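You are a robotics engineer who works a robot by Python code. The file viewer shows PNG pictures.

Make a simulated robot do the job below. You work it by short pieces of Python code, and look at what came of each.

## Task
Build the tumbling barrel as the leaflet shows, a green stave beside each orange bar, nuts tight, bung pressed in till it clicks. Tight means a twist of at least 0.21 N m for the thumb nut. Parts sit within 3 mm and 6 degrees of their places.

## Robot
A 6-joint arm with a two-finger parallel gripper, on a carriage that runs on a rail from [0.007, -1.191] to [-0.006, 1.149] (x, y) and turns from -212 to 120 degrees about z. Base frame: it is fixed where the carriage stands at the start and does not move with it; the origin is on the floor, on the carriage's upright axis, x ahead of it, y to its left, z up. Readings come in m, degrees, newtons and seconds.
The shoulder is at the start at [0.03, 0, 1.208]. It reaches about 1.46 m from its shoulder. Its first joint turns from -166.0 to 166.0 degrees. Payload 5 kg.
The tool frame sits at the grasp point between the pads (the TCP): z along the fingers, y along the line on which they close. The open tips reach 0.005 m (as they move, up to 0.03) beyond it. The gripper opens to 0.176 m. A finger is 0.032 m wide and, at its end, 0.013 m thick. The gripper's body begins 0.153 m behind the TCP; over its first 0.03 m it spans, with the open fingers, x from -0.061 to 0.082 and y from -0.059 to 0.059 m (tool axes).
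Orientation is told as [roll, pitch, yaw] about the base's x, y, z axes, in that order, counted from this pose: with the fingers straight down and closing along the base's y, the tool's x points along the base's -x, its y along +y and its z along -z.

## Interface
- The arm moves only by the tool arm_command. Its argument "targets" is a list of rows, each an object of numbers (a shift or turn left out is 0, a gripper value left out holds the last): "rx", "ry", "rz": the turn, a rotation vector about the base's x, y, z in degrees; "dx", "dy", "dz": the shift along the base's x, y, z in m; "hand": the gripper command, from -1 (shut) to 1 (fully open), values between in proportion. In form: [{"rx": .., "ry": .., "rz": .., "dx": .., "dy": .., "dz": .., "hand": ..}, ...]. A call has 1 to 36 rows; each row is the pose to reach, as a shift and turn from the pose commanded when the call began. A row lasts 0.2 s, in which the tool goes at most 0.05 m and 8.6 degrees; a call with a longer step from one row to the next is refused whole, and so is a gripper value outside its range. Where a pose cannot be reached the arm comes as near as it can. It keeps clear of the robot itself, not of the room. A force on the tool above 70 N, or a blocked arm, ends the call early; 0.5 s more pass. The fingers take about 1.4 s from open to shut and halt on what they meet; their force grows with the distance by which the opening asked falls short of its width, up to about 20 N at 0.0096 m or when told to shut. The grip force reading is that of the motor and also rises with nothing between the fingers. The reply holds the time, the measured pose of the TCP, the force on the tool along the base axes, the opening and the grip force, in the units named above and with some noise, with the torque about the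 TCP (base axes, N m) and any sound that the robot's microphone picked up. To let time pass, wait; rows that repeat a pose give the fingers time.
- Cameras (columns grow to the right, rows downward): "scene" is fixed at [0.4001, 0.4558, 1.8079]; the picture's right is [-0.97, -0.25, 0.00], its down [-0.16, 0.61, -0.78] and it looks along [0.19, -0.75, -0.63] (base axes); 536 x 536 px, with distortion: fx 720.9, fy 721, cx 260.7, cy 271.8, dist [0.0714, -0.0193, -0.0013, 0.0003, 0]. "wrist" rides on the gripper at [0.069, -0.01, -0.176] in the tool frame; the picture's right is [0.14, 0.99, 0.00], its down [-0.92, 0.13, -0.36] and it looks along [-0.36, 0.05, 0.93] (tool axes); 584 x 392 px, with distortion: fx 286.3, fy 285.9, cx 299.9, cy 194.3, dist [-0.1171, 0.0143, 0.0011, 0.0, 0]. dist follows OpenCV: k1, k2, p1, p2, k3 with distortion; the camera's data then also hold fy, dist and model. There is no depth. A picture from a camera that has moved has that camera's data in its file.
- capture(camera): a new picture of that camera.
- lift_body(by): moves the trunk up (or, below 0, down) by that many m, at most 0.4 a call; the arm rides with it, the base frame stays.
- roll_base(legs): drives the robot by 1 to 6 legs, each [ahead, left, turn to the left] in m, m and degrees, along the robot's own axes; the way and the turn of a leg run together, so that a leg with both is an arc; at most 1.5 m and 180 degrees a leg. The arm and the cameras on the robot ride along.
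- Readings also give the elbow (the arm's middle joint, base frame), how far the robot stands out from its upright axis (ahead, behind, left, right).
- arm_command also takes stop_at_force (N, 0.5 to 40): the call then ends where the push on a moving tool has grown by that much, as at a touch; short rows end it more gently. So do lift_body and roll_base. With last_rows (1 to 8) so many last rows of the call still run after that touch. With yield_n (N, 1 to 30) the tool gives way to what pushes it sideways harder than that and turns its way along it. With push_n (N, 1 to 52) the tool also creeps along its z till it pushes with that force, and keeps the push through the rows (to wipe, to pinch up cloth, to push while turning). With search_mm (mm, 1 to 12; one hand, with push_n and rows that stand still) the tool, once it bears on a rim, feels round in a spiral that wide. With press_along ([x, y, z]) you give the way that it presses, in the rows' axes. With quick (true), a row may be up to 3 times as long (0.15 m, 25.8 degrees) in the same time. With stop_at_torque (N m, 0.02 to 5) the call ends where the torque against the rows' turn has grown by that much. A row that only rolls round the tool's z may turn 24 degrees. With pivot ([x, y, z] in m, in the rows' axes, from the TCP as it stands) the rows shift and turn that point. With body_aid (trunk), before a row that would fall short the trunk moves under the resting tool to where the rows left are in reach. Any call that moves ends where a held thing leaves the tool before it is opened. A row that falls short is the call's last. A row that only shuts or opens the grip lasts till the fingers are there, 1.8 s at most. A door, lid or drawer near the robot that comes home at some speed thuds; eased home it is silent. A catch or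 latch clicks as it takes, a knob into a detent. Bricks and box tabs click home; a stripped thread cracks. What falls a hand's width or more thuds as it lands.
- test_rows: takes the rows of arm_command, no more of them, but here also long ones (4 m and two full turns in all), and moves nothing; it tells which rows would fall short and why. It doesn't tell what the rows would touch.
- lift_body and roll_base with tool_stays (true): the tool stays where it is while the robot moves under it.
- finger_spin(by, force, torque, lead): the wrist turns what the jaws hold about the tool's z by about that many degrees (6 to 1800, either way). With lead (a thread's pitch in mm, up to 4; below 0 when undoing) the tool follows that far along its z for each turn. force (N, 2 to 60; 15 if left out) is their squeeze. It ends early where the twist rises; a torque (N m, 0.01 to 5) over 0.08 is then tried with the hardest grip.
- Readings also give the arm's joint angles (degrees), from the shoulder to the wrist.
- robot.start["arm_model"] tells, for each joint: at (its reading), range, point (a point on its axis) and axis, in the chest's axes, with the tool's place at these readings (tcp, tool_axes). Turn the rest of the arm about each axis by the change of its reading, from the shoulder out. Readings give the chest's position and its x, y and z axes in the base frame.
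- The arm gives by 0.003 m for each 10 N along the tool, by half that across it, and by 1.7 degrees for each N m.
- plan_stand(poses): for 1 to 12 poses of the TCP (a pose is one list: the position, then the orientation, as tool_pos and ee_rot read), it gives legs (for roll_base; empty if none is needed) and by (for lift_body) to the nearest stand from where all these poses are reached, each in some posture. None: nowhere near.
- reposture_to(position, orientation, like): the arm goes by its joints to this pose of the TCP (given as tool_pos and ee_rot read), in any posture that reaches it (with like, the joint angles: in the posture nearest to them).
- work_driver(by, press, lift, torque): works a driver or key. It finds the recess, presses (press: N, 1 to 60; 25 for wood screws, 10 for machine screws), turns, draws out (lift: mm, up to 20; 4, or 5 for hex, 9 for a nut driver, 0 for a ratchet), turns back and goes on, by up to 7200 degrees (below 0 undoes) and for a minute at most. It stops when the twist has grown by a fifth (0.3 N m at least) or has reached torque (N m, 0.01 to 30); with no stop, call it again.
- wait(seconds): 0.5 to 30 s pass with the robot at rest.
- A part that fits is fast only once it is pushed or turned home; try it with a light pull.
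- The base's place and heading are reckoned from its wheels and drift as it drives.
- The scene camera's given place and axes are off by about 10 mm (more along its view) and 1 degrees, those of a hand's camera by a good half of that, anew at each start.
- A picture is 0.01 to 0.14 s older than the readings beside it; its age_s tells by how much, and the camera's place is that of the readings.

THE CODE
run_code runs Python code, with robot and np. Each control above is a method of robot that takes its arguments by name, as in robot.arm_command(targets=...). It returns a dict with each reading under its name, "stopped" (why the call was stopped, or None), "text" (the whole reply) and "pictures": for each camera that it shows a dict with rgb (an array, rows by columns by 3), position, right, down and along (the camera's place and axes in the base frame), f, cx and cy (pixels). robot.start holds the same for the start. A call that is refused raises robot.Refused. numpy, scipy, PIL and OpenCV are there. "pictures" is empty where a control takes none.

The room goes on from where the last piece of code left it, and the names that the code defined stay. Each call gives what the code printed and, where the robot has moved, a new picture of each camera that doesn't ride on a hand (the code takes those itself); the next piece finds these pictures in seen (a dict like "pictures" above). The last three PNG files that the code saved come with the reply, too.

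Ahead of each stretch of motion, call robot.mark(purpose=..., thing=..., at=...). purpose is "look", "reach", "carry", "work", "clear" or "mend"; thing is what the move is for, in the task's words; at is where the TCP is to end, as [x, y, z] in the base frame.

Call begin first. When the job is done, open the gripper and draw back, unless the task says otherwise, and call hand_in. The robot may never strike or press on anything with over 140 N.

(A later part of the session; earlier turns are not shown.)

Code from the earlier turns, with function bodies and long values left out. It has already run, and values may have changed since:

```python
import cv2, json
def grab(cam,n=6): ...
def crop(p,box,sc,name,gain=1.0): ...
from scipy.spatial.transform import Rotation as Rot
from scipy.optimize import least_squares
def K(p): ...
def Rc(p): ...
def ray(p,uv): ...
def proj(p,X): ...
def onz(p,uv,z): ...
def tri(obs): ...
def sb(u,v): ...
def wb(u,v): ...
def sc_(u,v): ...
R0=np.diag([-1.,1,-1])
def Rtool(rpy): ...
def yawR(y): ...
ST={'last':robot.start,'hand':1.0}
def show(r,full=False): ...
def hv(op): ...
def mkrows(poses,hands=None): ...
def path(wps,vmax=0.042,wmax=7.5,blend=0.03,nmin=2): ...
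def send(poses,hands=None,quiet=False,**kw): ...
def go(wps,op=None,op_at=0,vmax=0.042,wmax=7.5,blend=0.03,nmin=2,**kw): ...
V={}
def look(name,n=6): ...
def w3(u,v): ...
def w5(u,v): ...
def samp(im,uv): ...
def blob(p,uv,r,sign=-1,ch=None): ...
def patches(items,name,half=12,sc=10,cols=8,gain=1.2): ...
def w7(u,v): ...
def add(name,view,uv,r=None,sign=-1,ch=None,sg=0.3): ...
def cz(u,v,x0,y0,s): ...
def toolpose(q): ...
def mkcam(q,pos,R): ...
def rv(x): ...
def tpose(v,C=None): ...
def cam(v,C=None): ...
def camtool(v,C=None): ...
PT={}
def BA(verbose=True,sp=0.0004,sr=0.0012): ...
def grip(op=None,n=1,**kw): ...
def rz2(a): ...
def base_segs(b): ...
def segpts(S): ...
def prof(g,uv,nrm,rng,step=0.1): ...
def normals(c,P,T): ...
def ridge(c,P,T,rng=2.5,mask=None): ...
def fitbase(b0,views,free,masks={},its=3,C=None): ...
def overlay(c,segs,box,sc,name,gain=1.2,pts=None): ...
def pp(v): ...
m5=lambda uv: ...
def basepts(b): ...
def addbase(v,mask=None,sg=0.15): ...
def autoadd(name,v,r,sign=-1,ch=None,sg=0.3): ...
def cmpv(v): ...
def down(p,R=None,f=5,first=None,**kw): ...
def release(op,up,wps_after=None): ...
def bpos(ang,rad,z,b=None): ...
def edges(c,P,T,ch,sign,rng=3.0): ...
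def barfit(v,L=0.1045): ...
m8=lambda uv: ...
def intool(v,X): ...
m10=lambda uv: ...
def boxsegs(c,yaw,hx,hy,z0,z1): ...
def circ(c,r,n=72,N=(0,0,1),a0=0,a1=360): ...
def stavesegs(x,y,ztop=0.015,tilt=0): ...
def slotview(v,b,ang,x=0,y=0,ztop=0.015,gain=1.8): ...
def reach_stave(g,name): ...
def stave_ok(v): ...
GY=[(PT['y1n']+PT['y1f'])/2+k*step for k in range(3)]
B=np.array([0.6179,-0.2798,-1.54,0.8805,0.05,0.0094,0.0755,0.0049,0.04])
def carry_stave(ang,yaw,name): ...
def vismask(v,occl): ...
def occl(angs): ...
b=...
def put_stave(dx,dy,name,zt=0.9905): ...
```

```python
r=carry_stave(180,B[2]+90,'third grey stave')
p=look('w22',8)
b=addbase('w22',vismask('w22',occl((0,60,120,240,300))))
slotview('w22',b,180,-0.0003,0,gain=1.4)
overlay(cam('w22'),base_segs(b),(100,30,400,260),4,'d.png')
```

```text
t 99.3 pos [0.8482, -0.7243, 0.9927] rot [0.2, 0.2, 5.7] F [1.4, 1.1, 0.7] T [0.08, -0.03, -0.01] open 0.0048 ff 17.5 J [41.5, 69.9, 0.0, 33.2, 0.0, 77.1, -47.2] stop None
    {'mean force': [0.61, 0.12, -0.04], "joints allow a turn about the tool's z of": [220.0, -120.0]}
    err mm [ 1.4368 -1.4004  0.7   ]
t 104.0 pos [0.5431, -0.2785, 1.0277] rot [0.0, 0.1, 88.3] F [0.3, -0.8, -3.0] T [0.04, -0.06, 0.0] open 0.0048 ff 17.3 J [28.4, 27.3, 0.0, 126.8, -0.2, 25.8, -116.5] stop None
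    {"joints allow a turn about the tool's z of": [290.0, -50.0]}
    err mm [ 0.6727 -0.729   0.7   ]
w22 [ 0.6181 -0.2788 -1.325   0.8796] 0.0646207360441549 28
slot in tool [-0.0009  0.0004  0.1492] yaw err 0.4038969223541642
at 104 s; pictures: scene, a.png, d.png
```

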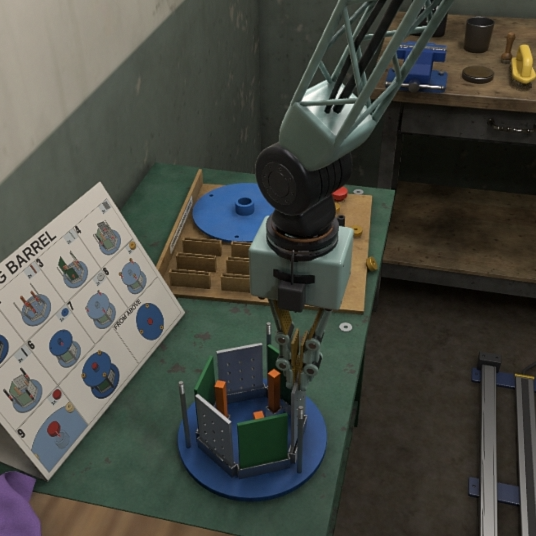

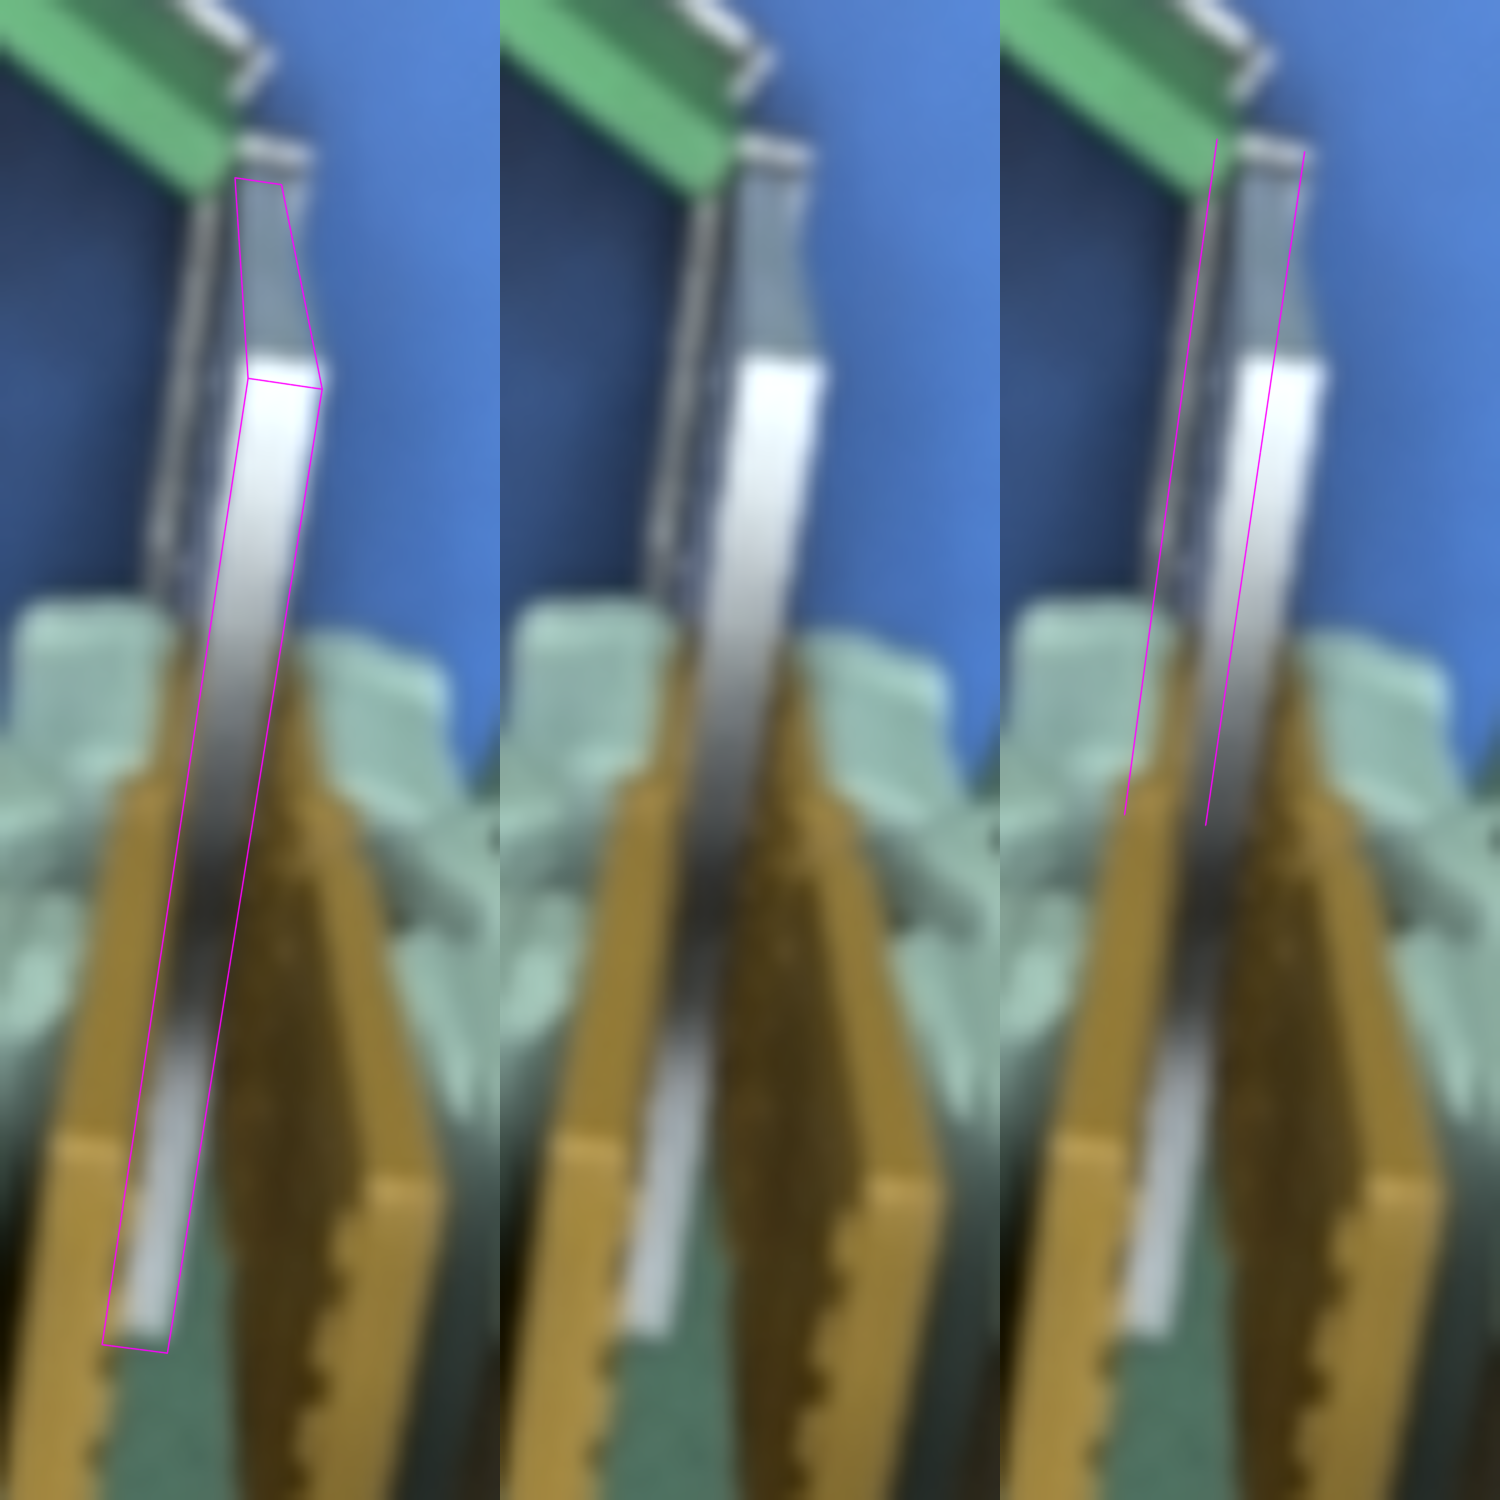

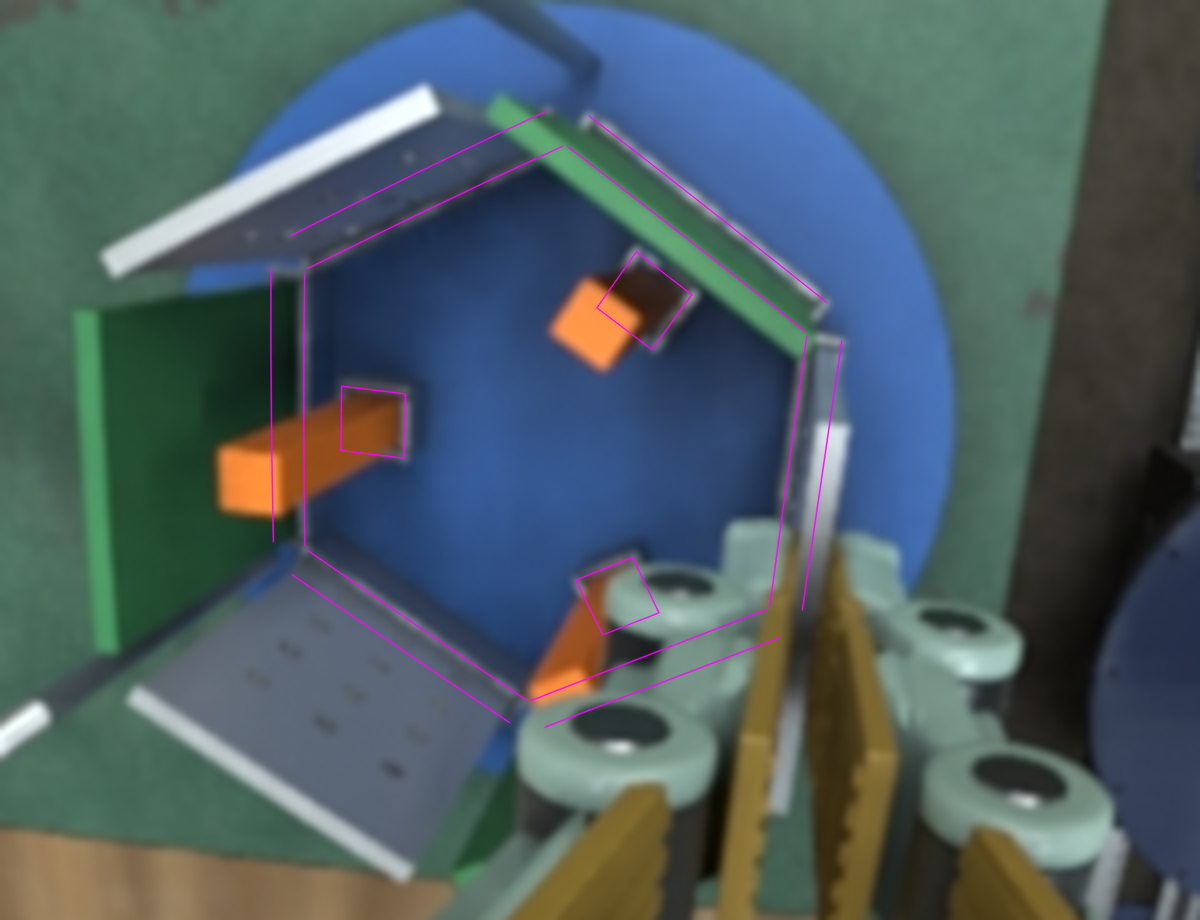

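```python
ok=put_stave(-0.0014,0.0004,'third grey stave',0.9912); print(ok)
def fitcirc(c,x0,r0,ch=(1,1,1),sign=0,rng=2.5,free=(0,1,3),arc=(0,360),N=(0,0,1),n=48,minS=3,mask=None,its=3):
    x=np.r_[x0,r0].astype(float); free=list(free)
    for it in range(its):
        P_,T_=circ(x[:3],x[3],n,N,*arc); q,nn,ok,s=edges(c,P_,T_,ch,sign,rng); ok&=s>minS
        if mask is not None: ok&=mask(q)
        def f(y):
            xx=x.copy(); xx[free]=y; return ((proj(c,circ(xx[:3],xx[3],n,N,*arc)[0])-q)*nn).sum(1)[ok]
        s_=least_squares(f,x[free],loss='soft_l1',f_scale=.3,x_scale=.001); x[free]=s_.x
    return x,round(float(np.median(np.abs(s_.fun))),2),int(ok.sum())
for v,t in (('w9','tube3'),('w7','tube2'),('w3','tube1')):
    print(t,'in',fitcirc(cam(v),PT[t],0.0045),'out',fitcirc(cam(v),PT[t],0.008))
print('rod',fitcirc(cam('w18'),PT['rod3'],0.0035),fitcirc(cam('w16'),PT['rod3'],0.0035),fitcirc(cam('w8'),PT['rod2'],0.0035))
print('hole',fitcirc(cam('w13'),PT['hole3'],0.004),fitcirc(cam('w13'),PT['hole1'],0.004))
print('washer',fitcirc(cam('w3'),PT['wash1'],0.004),fitcirc(cam('w3'),PT['wash1'],0.012))
print('nut',fitcirc(cam('w2'),PT['nutA'],0.004),fitcirc(cam('w2'),PT['nutA'],0.014))
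for v in ('w8','w12','w10'): crop(V[v],tuple(np.r_[proj(cam(v),PT['rod2'])[0]-[40,20],proj(cam(v),PT['rod2'])[0]+[20,30]].astype(int)),10,v+'.png',1.2)
```

```text
t 106.3 pos [0.5434, -0.2781, 0.9932] rot [0.0, 0.1, 88.3] F [-1.0, 0.4, -2.6] T [-0.03, 0.02, -0.03] open 0.0048 ff 18.3 J [28.3, 30.2, 0.0, 127.8, -0.3, 21.9, -116.4] stop stopped in row 8: the force on the tool changed by as much as was asked; the commanded pose now lies on the row's line, as far along as the tool got
    {"joints allow a turn about the tool's z of": [290.0, -50.0], 'stopped in row 8': "the force on the tool changed by as much as was asked; the commanded pose now lies on the row's line, as far along as the tool got"}
    err mm [0. 0. 0.]
True
tube3 in (array([ 0.5585, -0.7503,  0.9773,  0.0042]), 0.08, 48) out (array([ 0.5586, -0.7504,  0.9773,  0.0079]), 0.08, 48)
tube2 in (array([ 0.5533, -0.6956,  0.9772,  0.0042]), 0.07, 48) out (array([ 0.5534, -0.6957,  0.9772,  0.0079]), 0.1, 46)
tube1 in (array([ 0.548 , -0.6409,  0.9773,  0.0042]), 0.05, 48) out (array([ 0.5483, -0.641 ,  0.9773,  0.0079]), 0.1, 47)
rod (array([ 0.6148, -0.383 ,  1.0053,  0.003 ]), 0.08, 48) (array([ 0.6152, -0.3836,  1.0053,  0.0031]), 0.09, 48) (array([ 0.5293, -0.2251,  1.0057,  0.003 ]), 0.0, 48)
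hole (array([ 0.7882, -0.7807,  0.8707,  0.0041]), 0.08, 48) (array([ 0.7129, -0.9454,  0.8707,  0.004 ]), 0.02, 48)
washer (array([ 0.5132, -0.5732,  0.8494,  0.0039]), 0.01, 48) (array([ 0.5133, -0.5731,  0.8494,  0.0123]), 0.09, 48)
nut (array([ 0.5398, -0.8664,  0.8716,  0.0039]), 0.01, 48) (array([ 0.5398, -0.866 ,  0.8716,  0.0145]), 0.1, 48)
at 107 s; pictures: scene, w8.png, w12.png, w10.png
```

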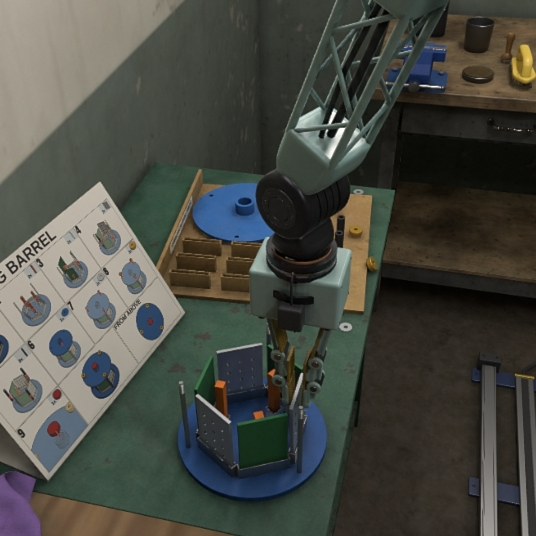

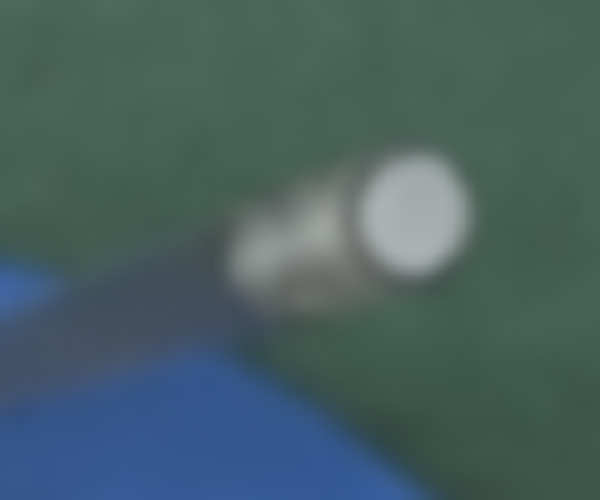

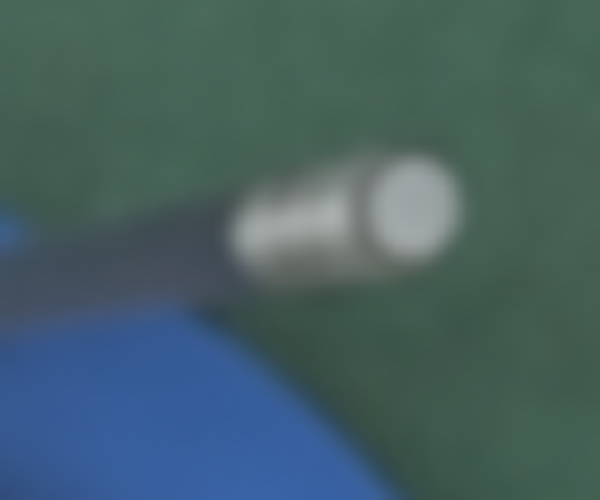

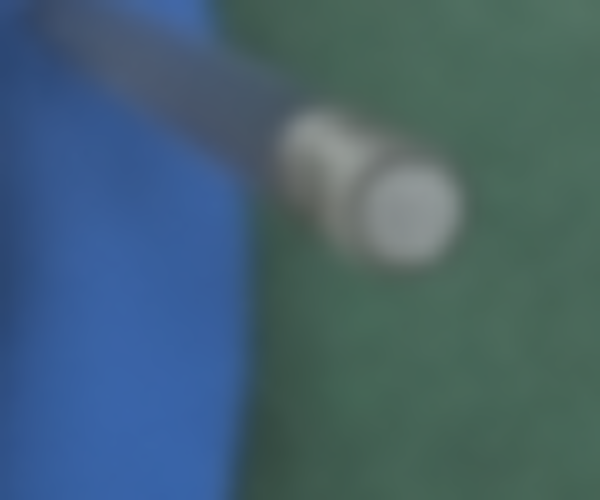

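```python
def curyaw(): return Rot.from_matrix(ST['R']@R0).as_euler('xyz',degrees=True)[2]
def reach_sleeve(t,yaw,off,name):
    Y=yawR(yaw); g=np.r_[t[:2],0.989]-Y@[off,0,0]; p0=ST['p'].copy(); y0=curyaw()
    robot.mark(purpose='reach',thing=name,at=g.tolist())
    u=g-p0; u[2]=0; u/=np.linalg.norm(u); a=p0+u*0.04; a[2]=1.085
    return go([([p0[0],p0[1],1.06],ST['R']),(a,yawR(y0+0.1*(yaw-y0))),(g-u*0.02+[0,0,0.075],Y),(g+[0,0,0.045],Y),(g,Y)],blend=0.02,op=0.032,op_at=0.4)
r=reach_sleeve(PT['tube1'],88.5,-0.006,'first sleeve')
p=look('w23',6); crop(p,(0,0,584,392),3,'a.png',1.1)
print(fitcirc(camtool('w23'),[-0.006,0,0.012],0.0042,rng=4,free=(0,1)))
V['S23']=grab('scene',8); cs=cam('S23')
sg=sum([boxsegs(bpos(a,0.0755,0),B[2]+a,.0025,.037,0.979,0.979)[:4] for a in range(0,360,60)],[])
overlay(cs,sg,(175,320,325,480),8,'d.png',1.4)
```

```text
t 110.3 pos [0.5492, -0.6481, 0.9881] rot [0.2, -0.2, 88.4] F [-0.4, -0.7, -0.5] T [0.04, 0.03, 0.04] open 0.0319 ff 0.1 J [51.3, 44.2, 0.0, 94.1, -0.1, 42.0, -139.6] stop None
    {"joints allow a turn about the tool's z of": [310.0, -30.0]}
    err mm [ 1.3039 -1.1106 -0.9   ]
(array([-0.0063,  0.0005,  0.012 ,  0.0042]), 0.25, 48)
at 110 s; pictures: scene, a.png, d.png
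```

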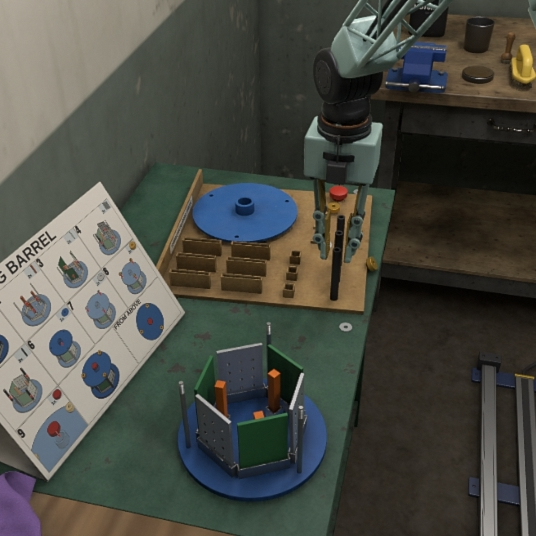

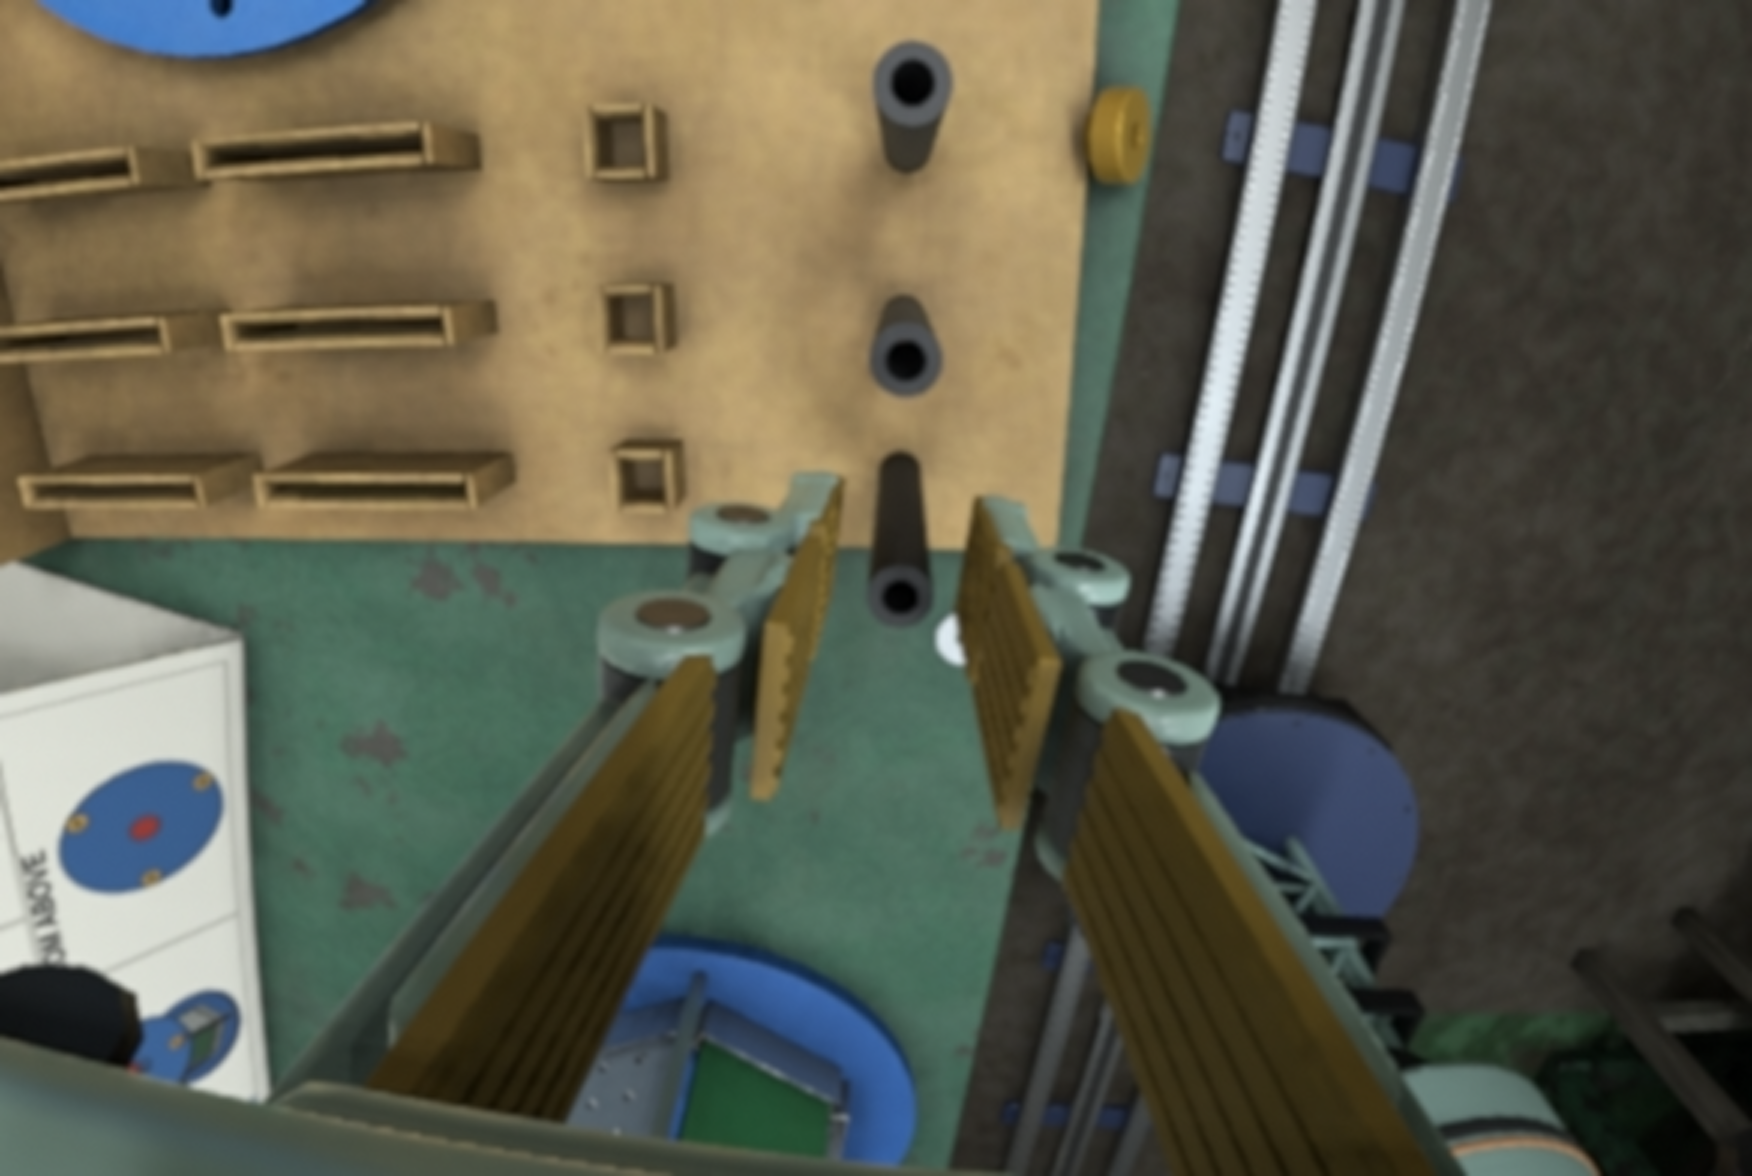

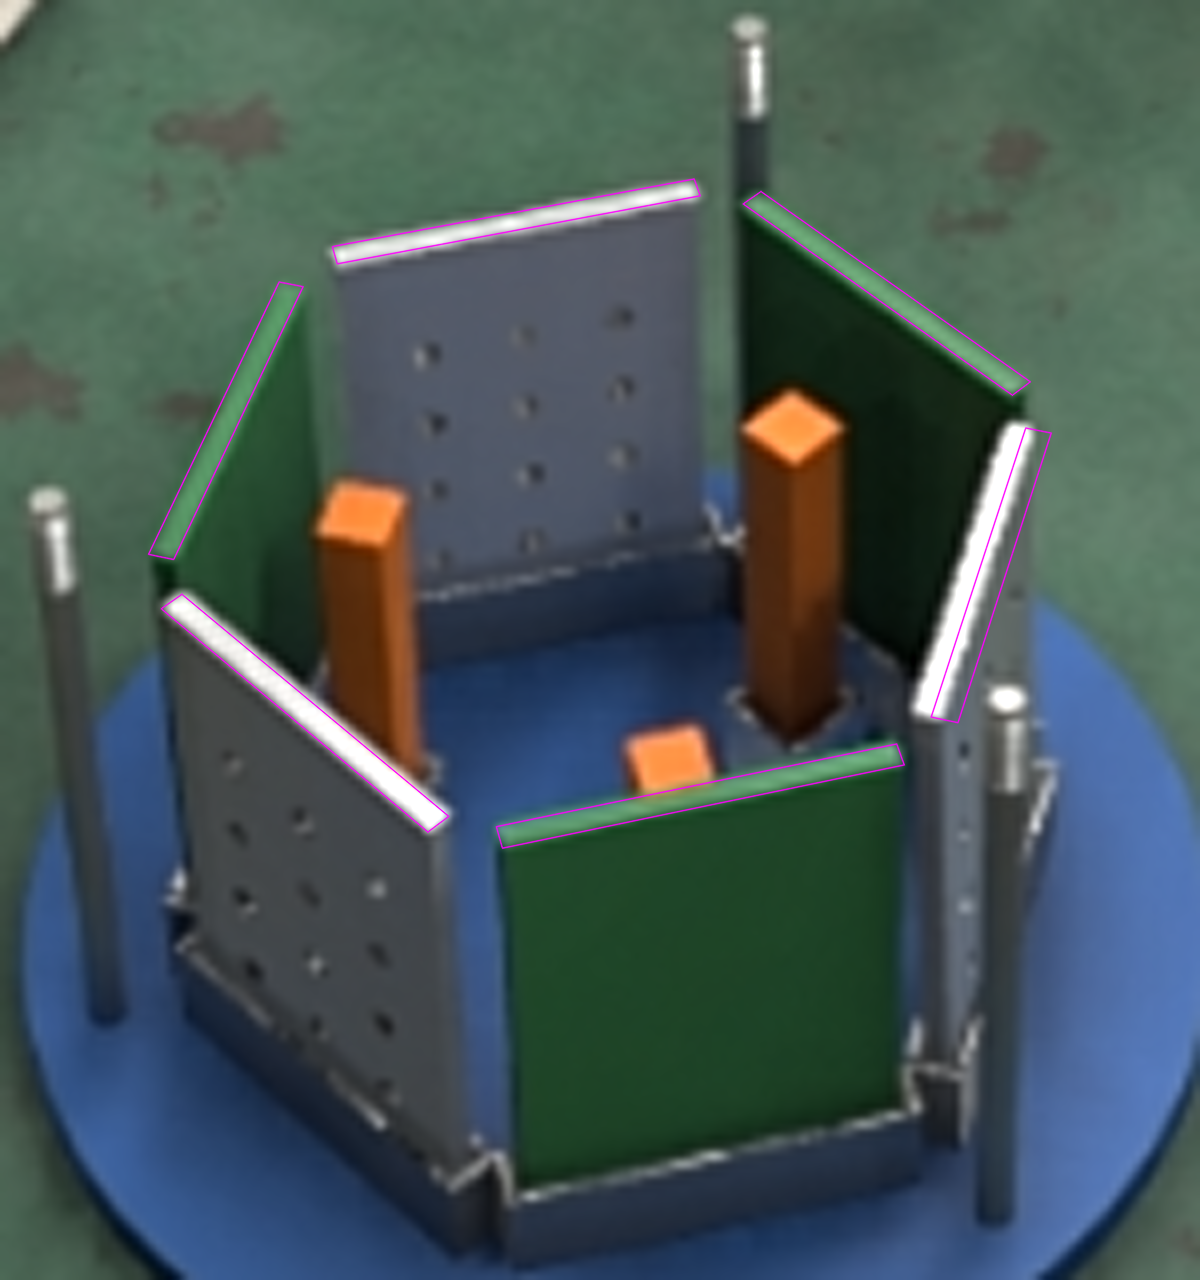

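```python
RODA={'rod1':30,'rod2':150,'rod3':270}
def carry_sleeve(rod,yaw,off,name):
    r=grip(); assert 0.012<r['opening']<0.018
    Y=yawR(yaw); t=np.r_[PT[rod][:2],1.1445]-Y@[off,0,0]; p0=ST['p'].copy(); y0=curyaw()
    robot.mark(purpose='carry',thing=name,at=[t[0],t[1],0.991])
    u=t-p0; u[2]=0; u/=np.linalg.norm(u)
    a=p0+u*0.06; a[2]=1.165; b_=t-u*0.015; b_[2]=1.175
    return go([(p0+[0,0,0.07],ST['R']),(a,yawR(y0+0.25*(yaw-y0))),(b_,Y),(t+[0,0,0.015],Y),(t,Y)],blend=0.02)
r=carry_sleeve('rod3',88.5,-0.0063,'first sleeve')
p=look('w24',10); V['S24']=grab('scene',10)
crop(p,(220,90,400,270),7,'a.png',1.4); crop(V['S24'],(235,240,305,360),10,'d.png',1.6)
```

```text
t 111.1 pos [0.5487, -0.6464, 0.9888] rot [0.1, -0.2, 88.4] F [-0.1, -0.3, -0.4] T [0.04, -0.05, 0.0] open 0.0162 ff 19.4 J [51.3, 44.1, 0.0, 94.3, -0.1, 41.8, -139.6] stop None
    {'mean force': [0.02, 0.03, 0.0], "joints allow a turn about the tool's z of": [310.0, -30.0]}
    err mm [ 0.8039  0.5894 -0.2   ]
t 114.0 pos [0.6146, -0.3906, 1.1437] rot [0.2, -0.2, 88.4] F [0.3, -0.1, 0.8] T [0.01, -0.02, 0.02] open 0.0162 ff 19.7 J [33.7, 26.7, 0.0, 106.7, 0.0, 46.9, -122.1] stop None
    {"joints allow a turn about the tool's z of": [290.0, -50.0]}
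    err mm [-0.4148 -0.6165 -0.8   ]
at 114 s; pictures: scene, a.png, d.png
```

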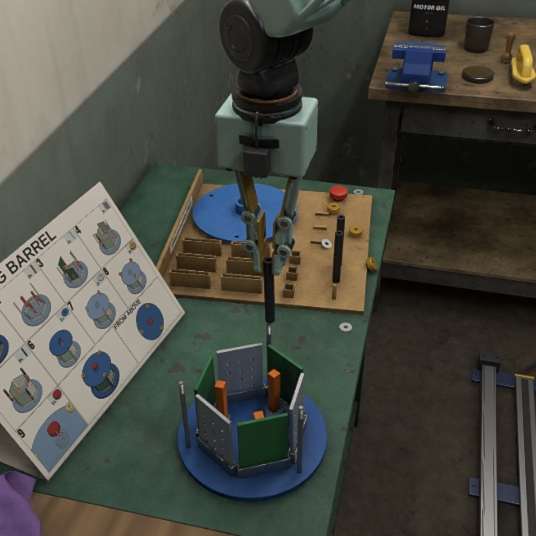

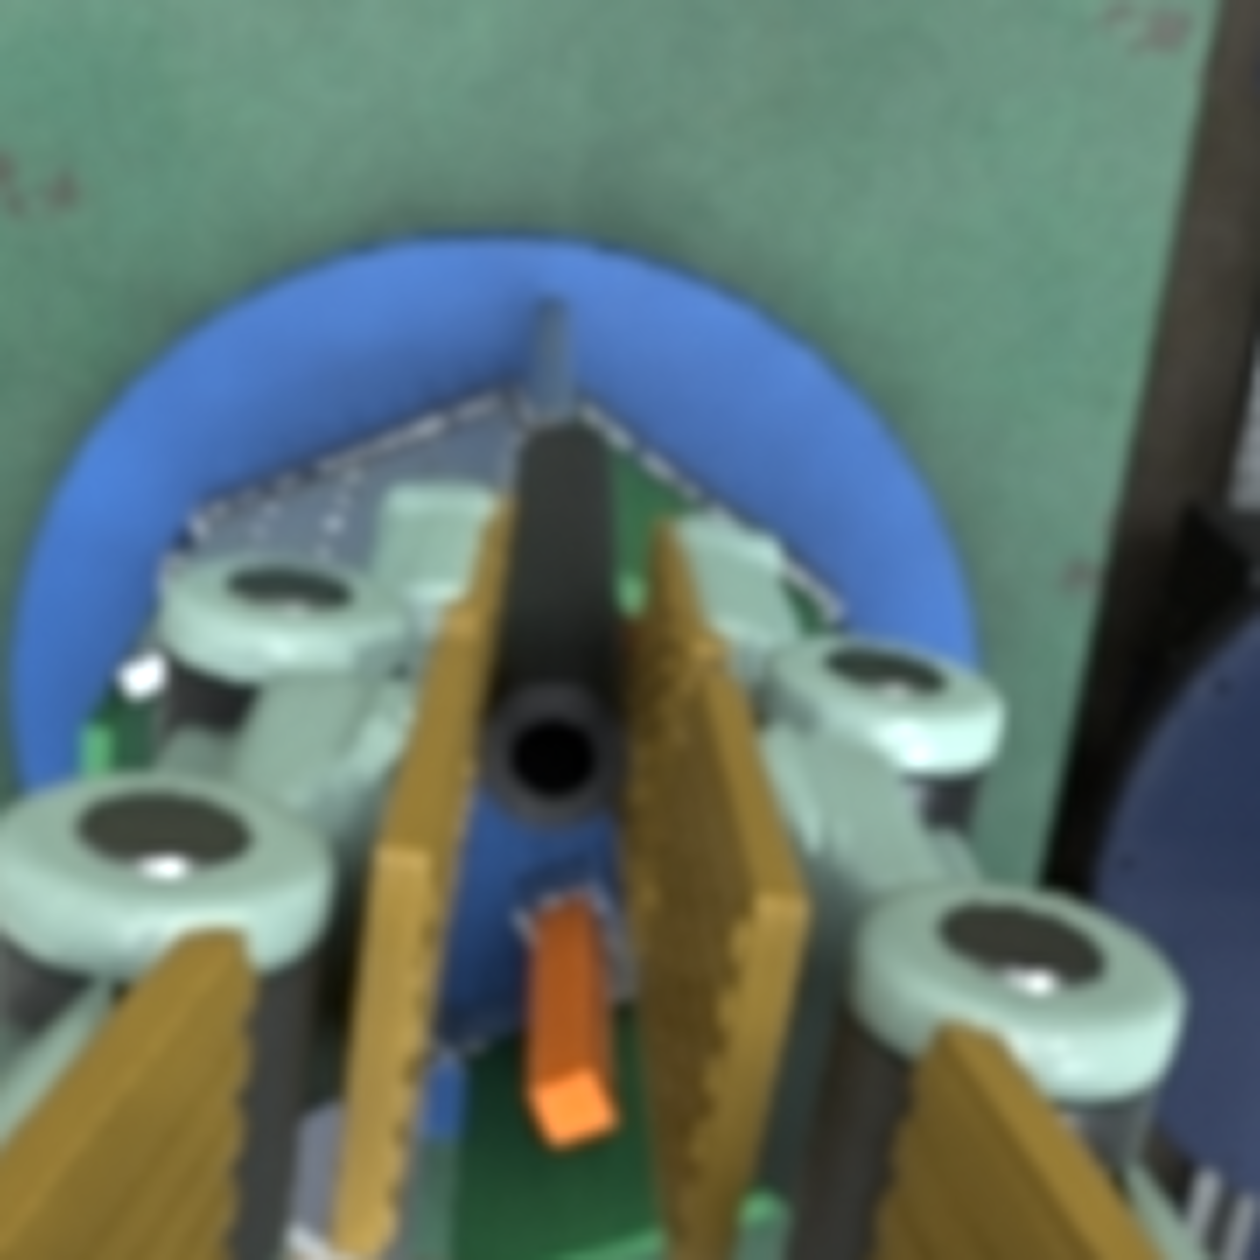

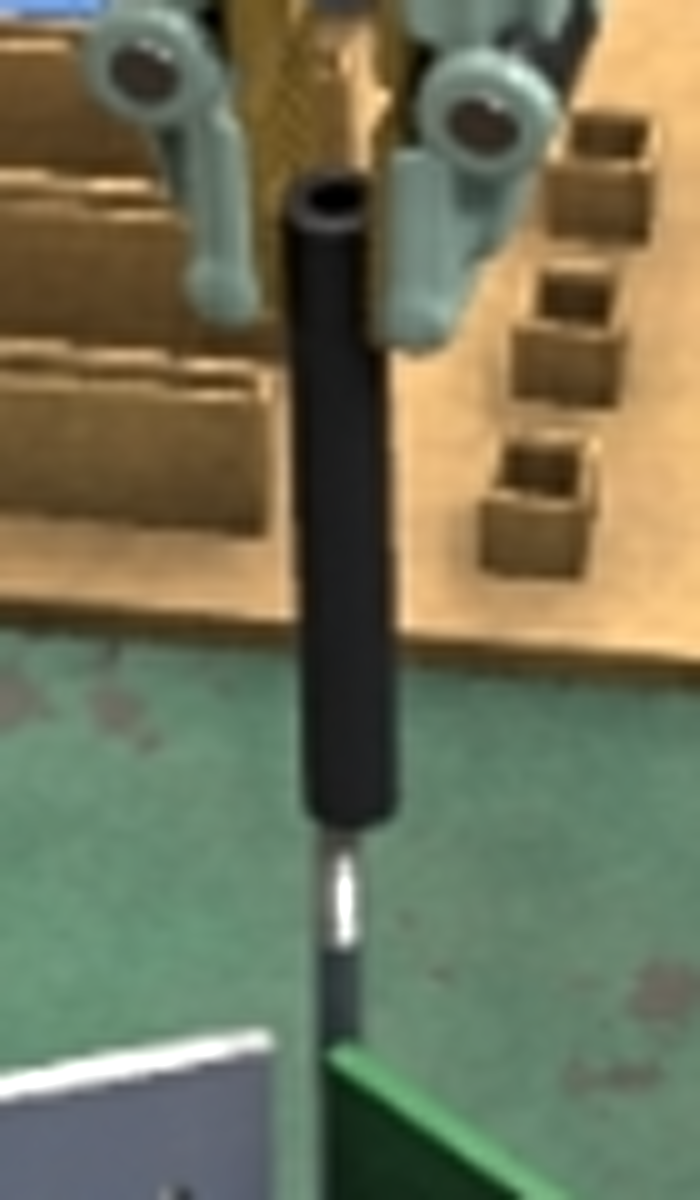

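```python
def cylpts(c,a,b,r,t0,t1,n=12):
    a=np.array(a,float);b=np.array(b,float); ax=(b-a)/np.linalg.norm(b-a); w=np.array(c['position'])-a; w-=ax*(w@ax); D=np.linalg.norm(w); w/=D; s=np.cross(ax,w); ca=r/D; sa=np.sqrt(1-ca*ca)
    t=np.linspace(t0,t1,n)[:,None]; P=np.vstack([a+(b-a)*t+r*(ca*w+k*sa*s) for k in (1,-1)]); return P,np.vstack([np.tile(ax*k,(n,1)) for k in (1,-1)])
def cappts(c,a,b,r,half=60,n=12,near=True):
    a=np.array(a,float);b=np.array(b,float); ax=(b-a)/np.linalg.norm(b-a); w=np.array(c['position'])-b; w-=ax*(w@ax); w/=np.linalg.norm(w); w=w if near else -w; s=np.cross(ax,w); t=np.radians(np.linspace(-half,half,n))[:,None]
    return b+r*(np.cos(t)*w+np.sin(t)*s), -np.sin(t)*w+np.cos(t)*s
def fitgen(x0,models,prior=None,its=3,rng=2.5,xs=.001):
    """models: list of (cam, fn(x)->(P,T), ch, sign, minS[,mask])"""
    x=np.array(x0,float)
    for it in range(its):
        M=[]
        for m in models:
            P_,T_=m[1](x); q,n,ok,s=edges(m[0],P_,T_,m[2],m[3],rng if it<2 else min(rng,2.0)); ok&=s>m[4]
            if len(m)>5: ok&=m[5](q)
            M.append((q,n,ok))
        def f(y):
            o=[((proj(m[0],m[1](y)[0])-q)*n).sum(1)[ok] for m,(q,n,ok) in zip(models,M)]
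            if prior is not None: o.append(np.atleast_1d(prior(y)))
            return np.concatenate(o)
        s_=least_squares(f,x,loss='soft_l1',f_scale=.3,x_scale=xs); x=s_.x
    return x,round(float(np.median(np.abs(s_.fun))),2),[int(m[2].sum()) for m in M]
def polyl(c,P): return [np.array(P)]
def sleeve_in_tool(v,off,ztop=0.012):
    ct=camtool(v); top,_,_=fitcirc(ct,[off,0,ztop],0.0042,rng=4,free=(0,1),minS=1); top=top[:3]
    bot=lambda x:np.array([x[0],x[1],ztop+0.12])
    x=fitgen([off,0],[(ct,lambda x:cylpts(ct,top,bot(x),0.0079,0.6,0.97,8),(1,1,1),0,5),(ct,lambda x:cappts(ct,top,bot(x),0.0079,50),(1,1,1),0,5)],rng=3)
    return top,bot(x[0]),x[1:]
def plate_fit(v,mask,rod=None):
    c=cam(v); ms=[(c,lambda x:circ([B[0]+x[0],B[1]+x[1],0.8585+x[2]],0.1203,180),(0,-1,1),0,6,mask)]
    if rod: ms.append((c,lambda x:cylpts(c,np.r_[PT[rod][:2]+x[:2],0.86+x[2]],np.r_[PT[rod][:2]+x[:2],1.0+x[2]],0.0036,0.08,0.6,10),(0,-1,1),0,3))
    return fitgen([0,0,0],ms,prior=lambda x:x[2]/0.002,rng=3)
top,bot,e=sleeve_in_tool('w24',-0.0063); print(top,bot,e)
mk=lambda q:(q[:,1]<165)|(q[:,0]<235)&(q[:,1]<200)|(q[:,0]>354)&(q[:,1]<180)
print(plate_fit('w24',mk)); x=plate_fit('w24',mk,'rod3'); print(x)
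rt=PT['rod3']+x[0]; print('rod top in tool',intool('w24',rt))
# scene: sleeve's lower end against the rod
cs=cam('S24'); tp,tR=tpose('w24'); A=tp+tR@top; Bt=tp+tR@bot
y=fitgen([0,0,0],[(cs,lambda x:cylpts(cs,A+[x[2],0,0],Bt+[x[0],0,x[1]],0.0079,0.3,0.97,20),(1,1,1),0,5),(cs,lambda x:cappts(cs,A,Bt+[x[0],0,x[1]],0.0079,50),(1,1,1),0,5)],rng=3); print('scene sleeve',y,Bt+[y[0][0],0,y[0][1]])
z=fitgen([0],[(cs,lambda x:cylpts(cs,np.r_[PT['rod3'][:2]+[x[0],0],0.955],np.r_[PT['rod3'][:2]+[x[0],0],0.98],0.0036,0,1,10),(1,1,1),0,5)]); print('scene rod',z,PT['rod3'])
ct=camtool('w24'); P_=cylpts(ct,top,bot,0.0079,0,1,2)[0]
overlay(ct,[P_[:2],P_[2:],cappts(ct,top,bot,0.0079,90)[0],circ(intool('w24',rt),0.003,20)[0],np.array([intool('w24',rt),intool('w24',rt-[0,0,0.147])]),np.array([intool('w24',q) for q in circ([B[0]+x[0][0],B[1]+x[0][1],0.8585+x[0][2]],0.1203,90)[0]])],(220,110,380,220),9,'a.png',1.5)
```

```text
[-0.0058 -0.0003  0.012 ] [-0.006   0.0008  0.132 ] (0.5, [15, 12])
(array([-0.0006,  0.0008,  0.0011]), 0.1, [87])
(array([-0.0006,  0.0008,  0.0013]), 0.1, [87, 17])
rod top in tool [-0.0071 -0.0017  0.1397]
scene sleeve (array([ 0.0007, -0.0002,  0.0009]), 0.1, [40, 10]) [ 0.6127 -0.384   1.0141]
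scene rod (array([0.]), 0.08, [19]) [ 0.6152 -0.3837  1.0053]
at 114 s; pictures: a.png
```

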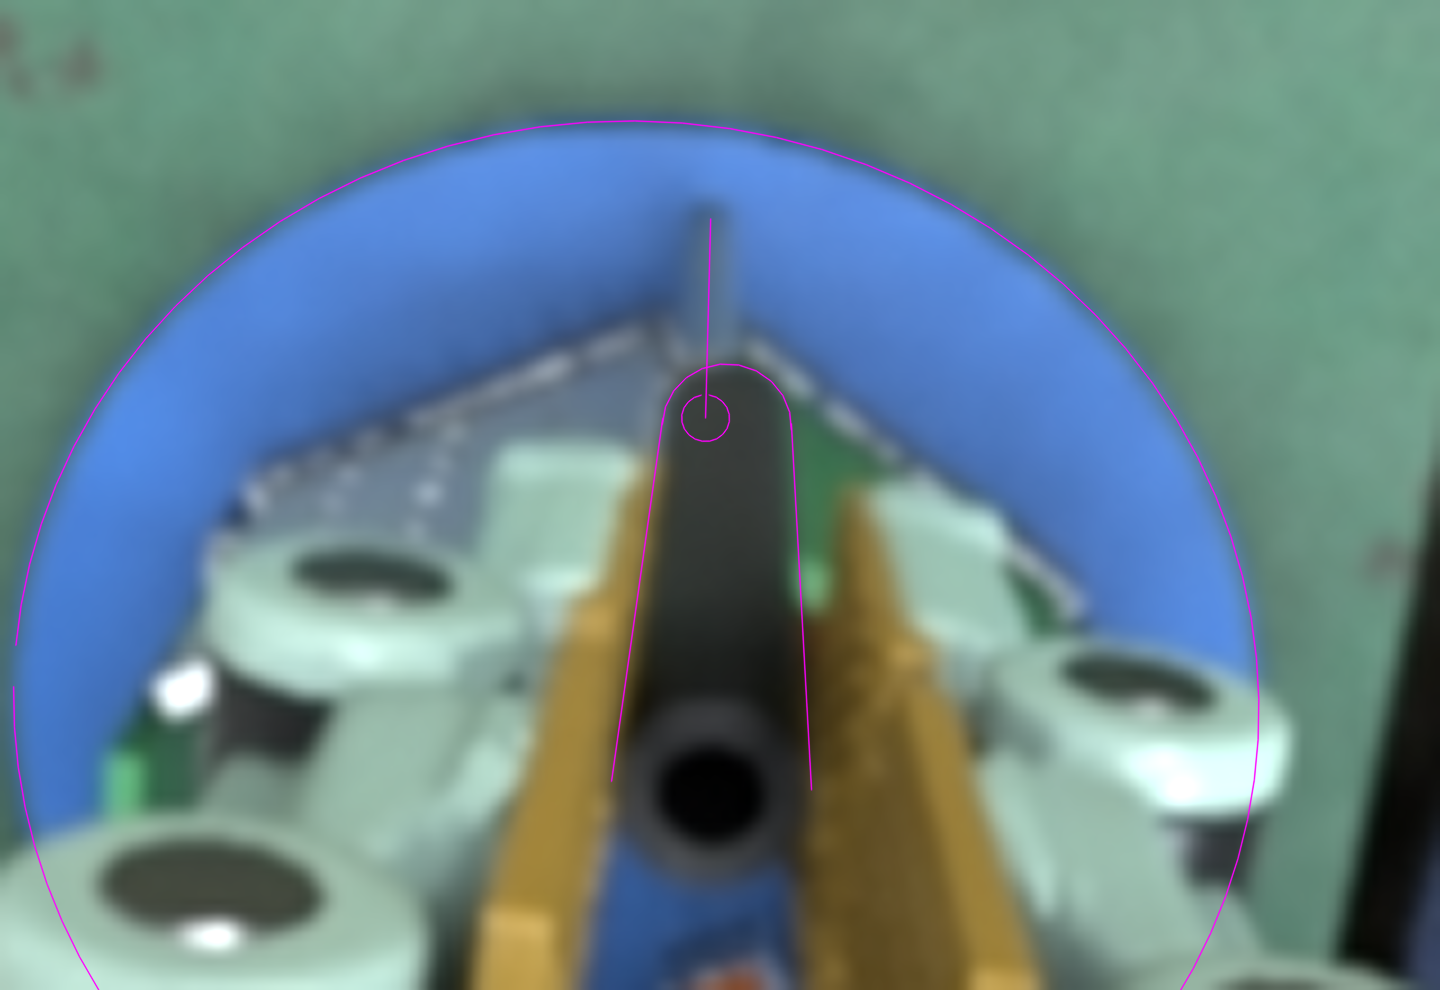

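```python
def start_sleeve(dx,dy):
    d=ST['R']@np.array([dx,dy,0]); p0=ST['p'].copy(); R=ST['R']
    ps=[(p0+d+[0,0,-z],R) for z in (0.001,0.003,0.006,0.009,0.012,0.016,0.020,0.024)]
    r=send(ps,stop_at_force=3)
    if r['stopped']: ST['p'][:2]=(p0+d)[:2]
    return r
r=start_sleeve(-0.0013,-0.0025)
V['Sx']=grab('scene',6); crop(V['Sx'],(235,240,305,360),6,'d.png',1.6)
```

```text
t 116.0 pos [0.617, -0.3891, 1.1216] rot [0.2, -0.2, 88.4] F [0.1, -1.1, -0.7] T [-0.02, 0.03, -0.02] open 0.0162 ff 19.9 J [33.5, 28.1, 0.0, 107.6, -0.1, 44.5, -121.8] stop None
    {"joints allow a turn about the tool's z of": [290.0, -50.0]}
    err mm [-0.548  -0.3507  1.1   ]
at 116 s; pictures: scene, d.png
```

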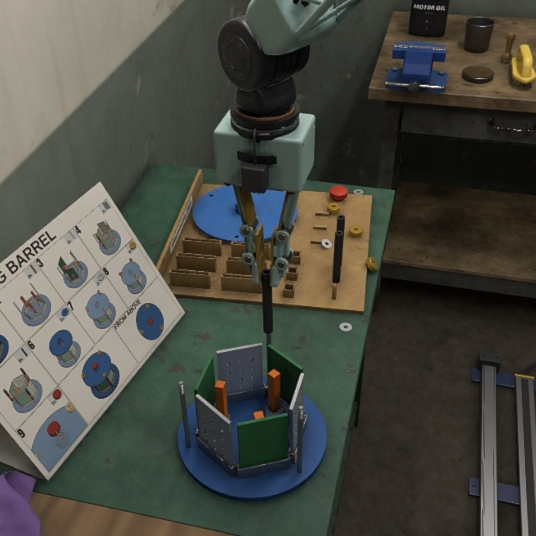

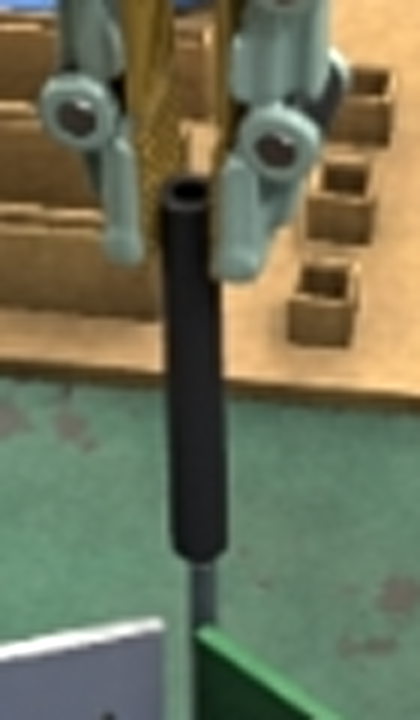

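```python
def finish_sleeve(name,dx=0,dy=0):
    t=ST['p']+ST['R']@np.array([dx,dy,0]); t[2]=0.999
    r=go([(t,ST['R'])],vmax=0.022)
    if r['stopped'] or np.linalg.norm(r['force'])>8: print('BINDS'); return False
    t[2]=0.987; r=down(t,f=4)
    if r['tool_pos'][2]>0.995: print('HIGH'); return False
    robot.mark(purpose='clear',thing=name,at=[t[0],t[1],1.07]); release(0.028,0); return True
if finish_sleeve('first sleeve',0,0.001):
    r=reach_sleeve(PT['tube2'],60,0.006,'second sleeve')
    p=look('w25',6); crop(p,(0,0,584,392),3,'a.png',1.1)
    print(fitcirc(camtool('w25'),[0.006,0,0.012],0.0042,rng=4,free=(0,1)))
```

```text
t 118.0 pos [0.6161, -0.3895, 0.9985] rot [0.3, -0.1, 88.5] F [-4.1, -1.0, 1.7] T [-0.01, 0.0, 0.04] open 0.0162 ff 19.2 J [33.6, 36.1, 0.0, 112.0, -0.2, 32.2, -121.9] stop None
    {"joints allow a turn about the tool's z of": [290.0, -50.0]}
    err mm [-0.4483 -0.7768 -0.5   ]
t 119.3 pos [0.6173, -0.3908, 0.9898] rot [0.2, 0.0, 88.4] F [0.7, -0.1, 0.5] T [0.02, 0.03, 0.04] open 0.0162 ff 19.5 J [33.6, 36.5, 0.0, 112.3, -0.1, 31.3, -121.9] stop stopped in row 3: the force on the tool changed by as much as was asked; the commanded pose now lies on the row's line, as far along as the tool got
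    {"joints allow a turn about the tool's z of": [290.0, -50.0], 'stopped in row 3': "the force on the tool changed by as much as was asked; the commanded pose now lies on the row's line, as far along as the tool got"}
    err mm [0. 0. 0.]
t 123.0 pos [0.5553, -0.6912, 0.9905] rot [-0.1, -0.2, 60.0] F [1.3, -1.3, -0.7] T [0.02, 0.07, 0.03] open 0.0321 ff 0.1 J [52.8, 46.6, 0.0, 88.1, 0.3, 45.4, -112.9] stop None
    {"joints allow a turn about the tool's z of": [280.0, -60.0]}
    err mm [-0.9533 -0.7305  1.5   ]
(array([ 0.0061, -0.0008,  0.012 ,  0.0042]), 0.13, 28)
at 123 s; pictures: scene, a.png
```

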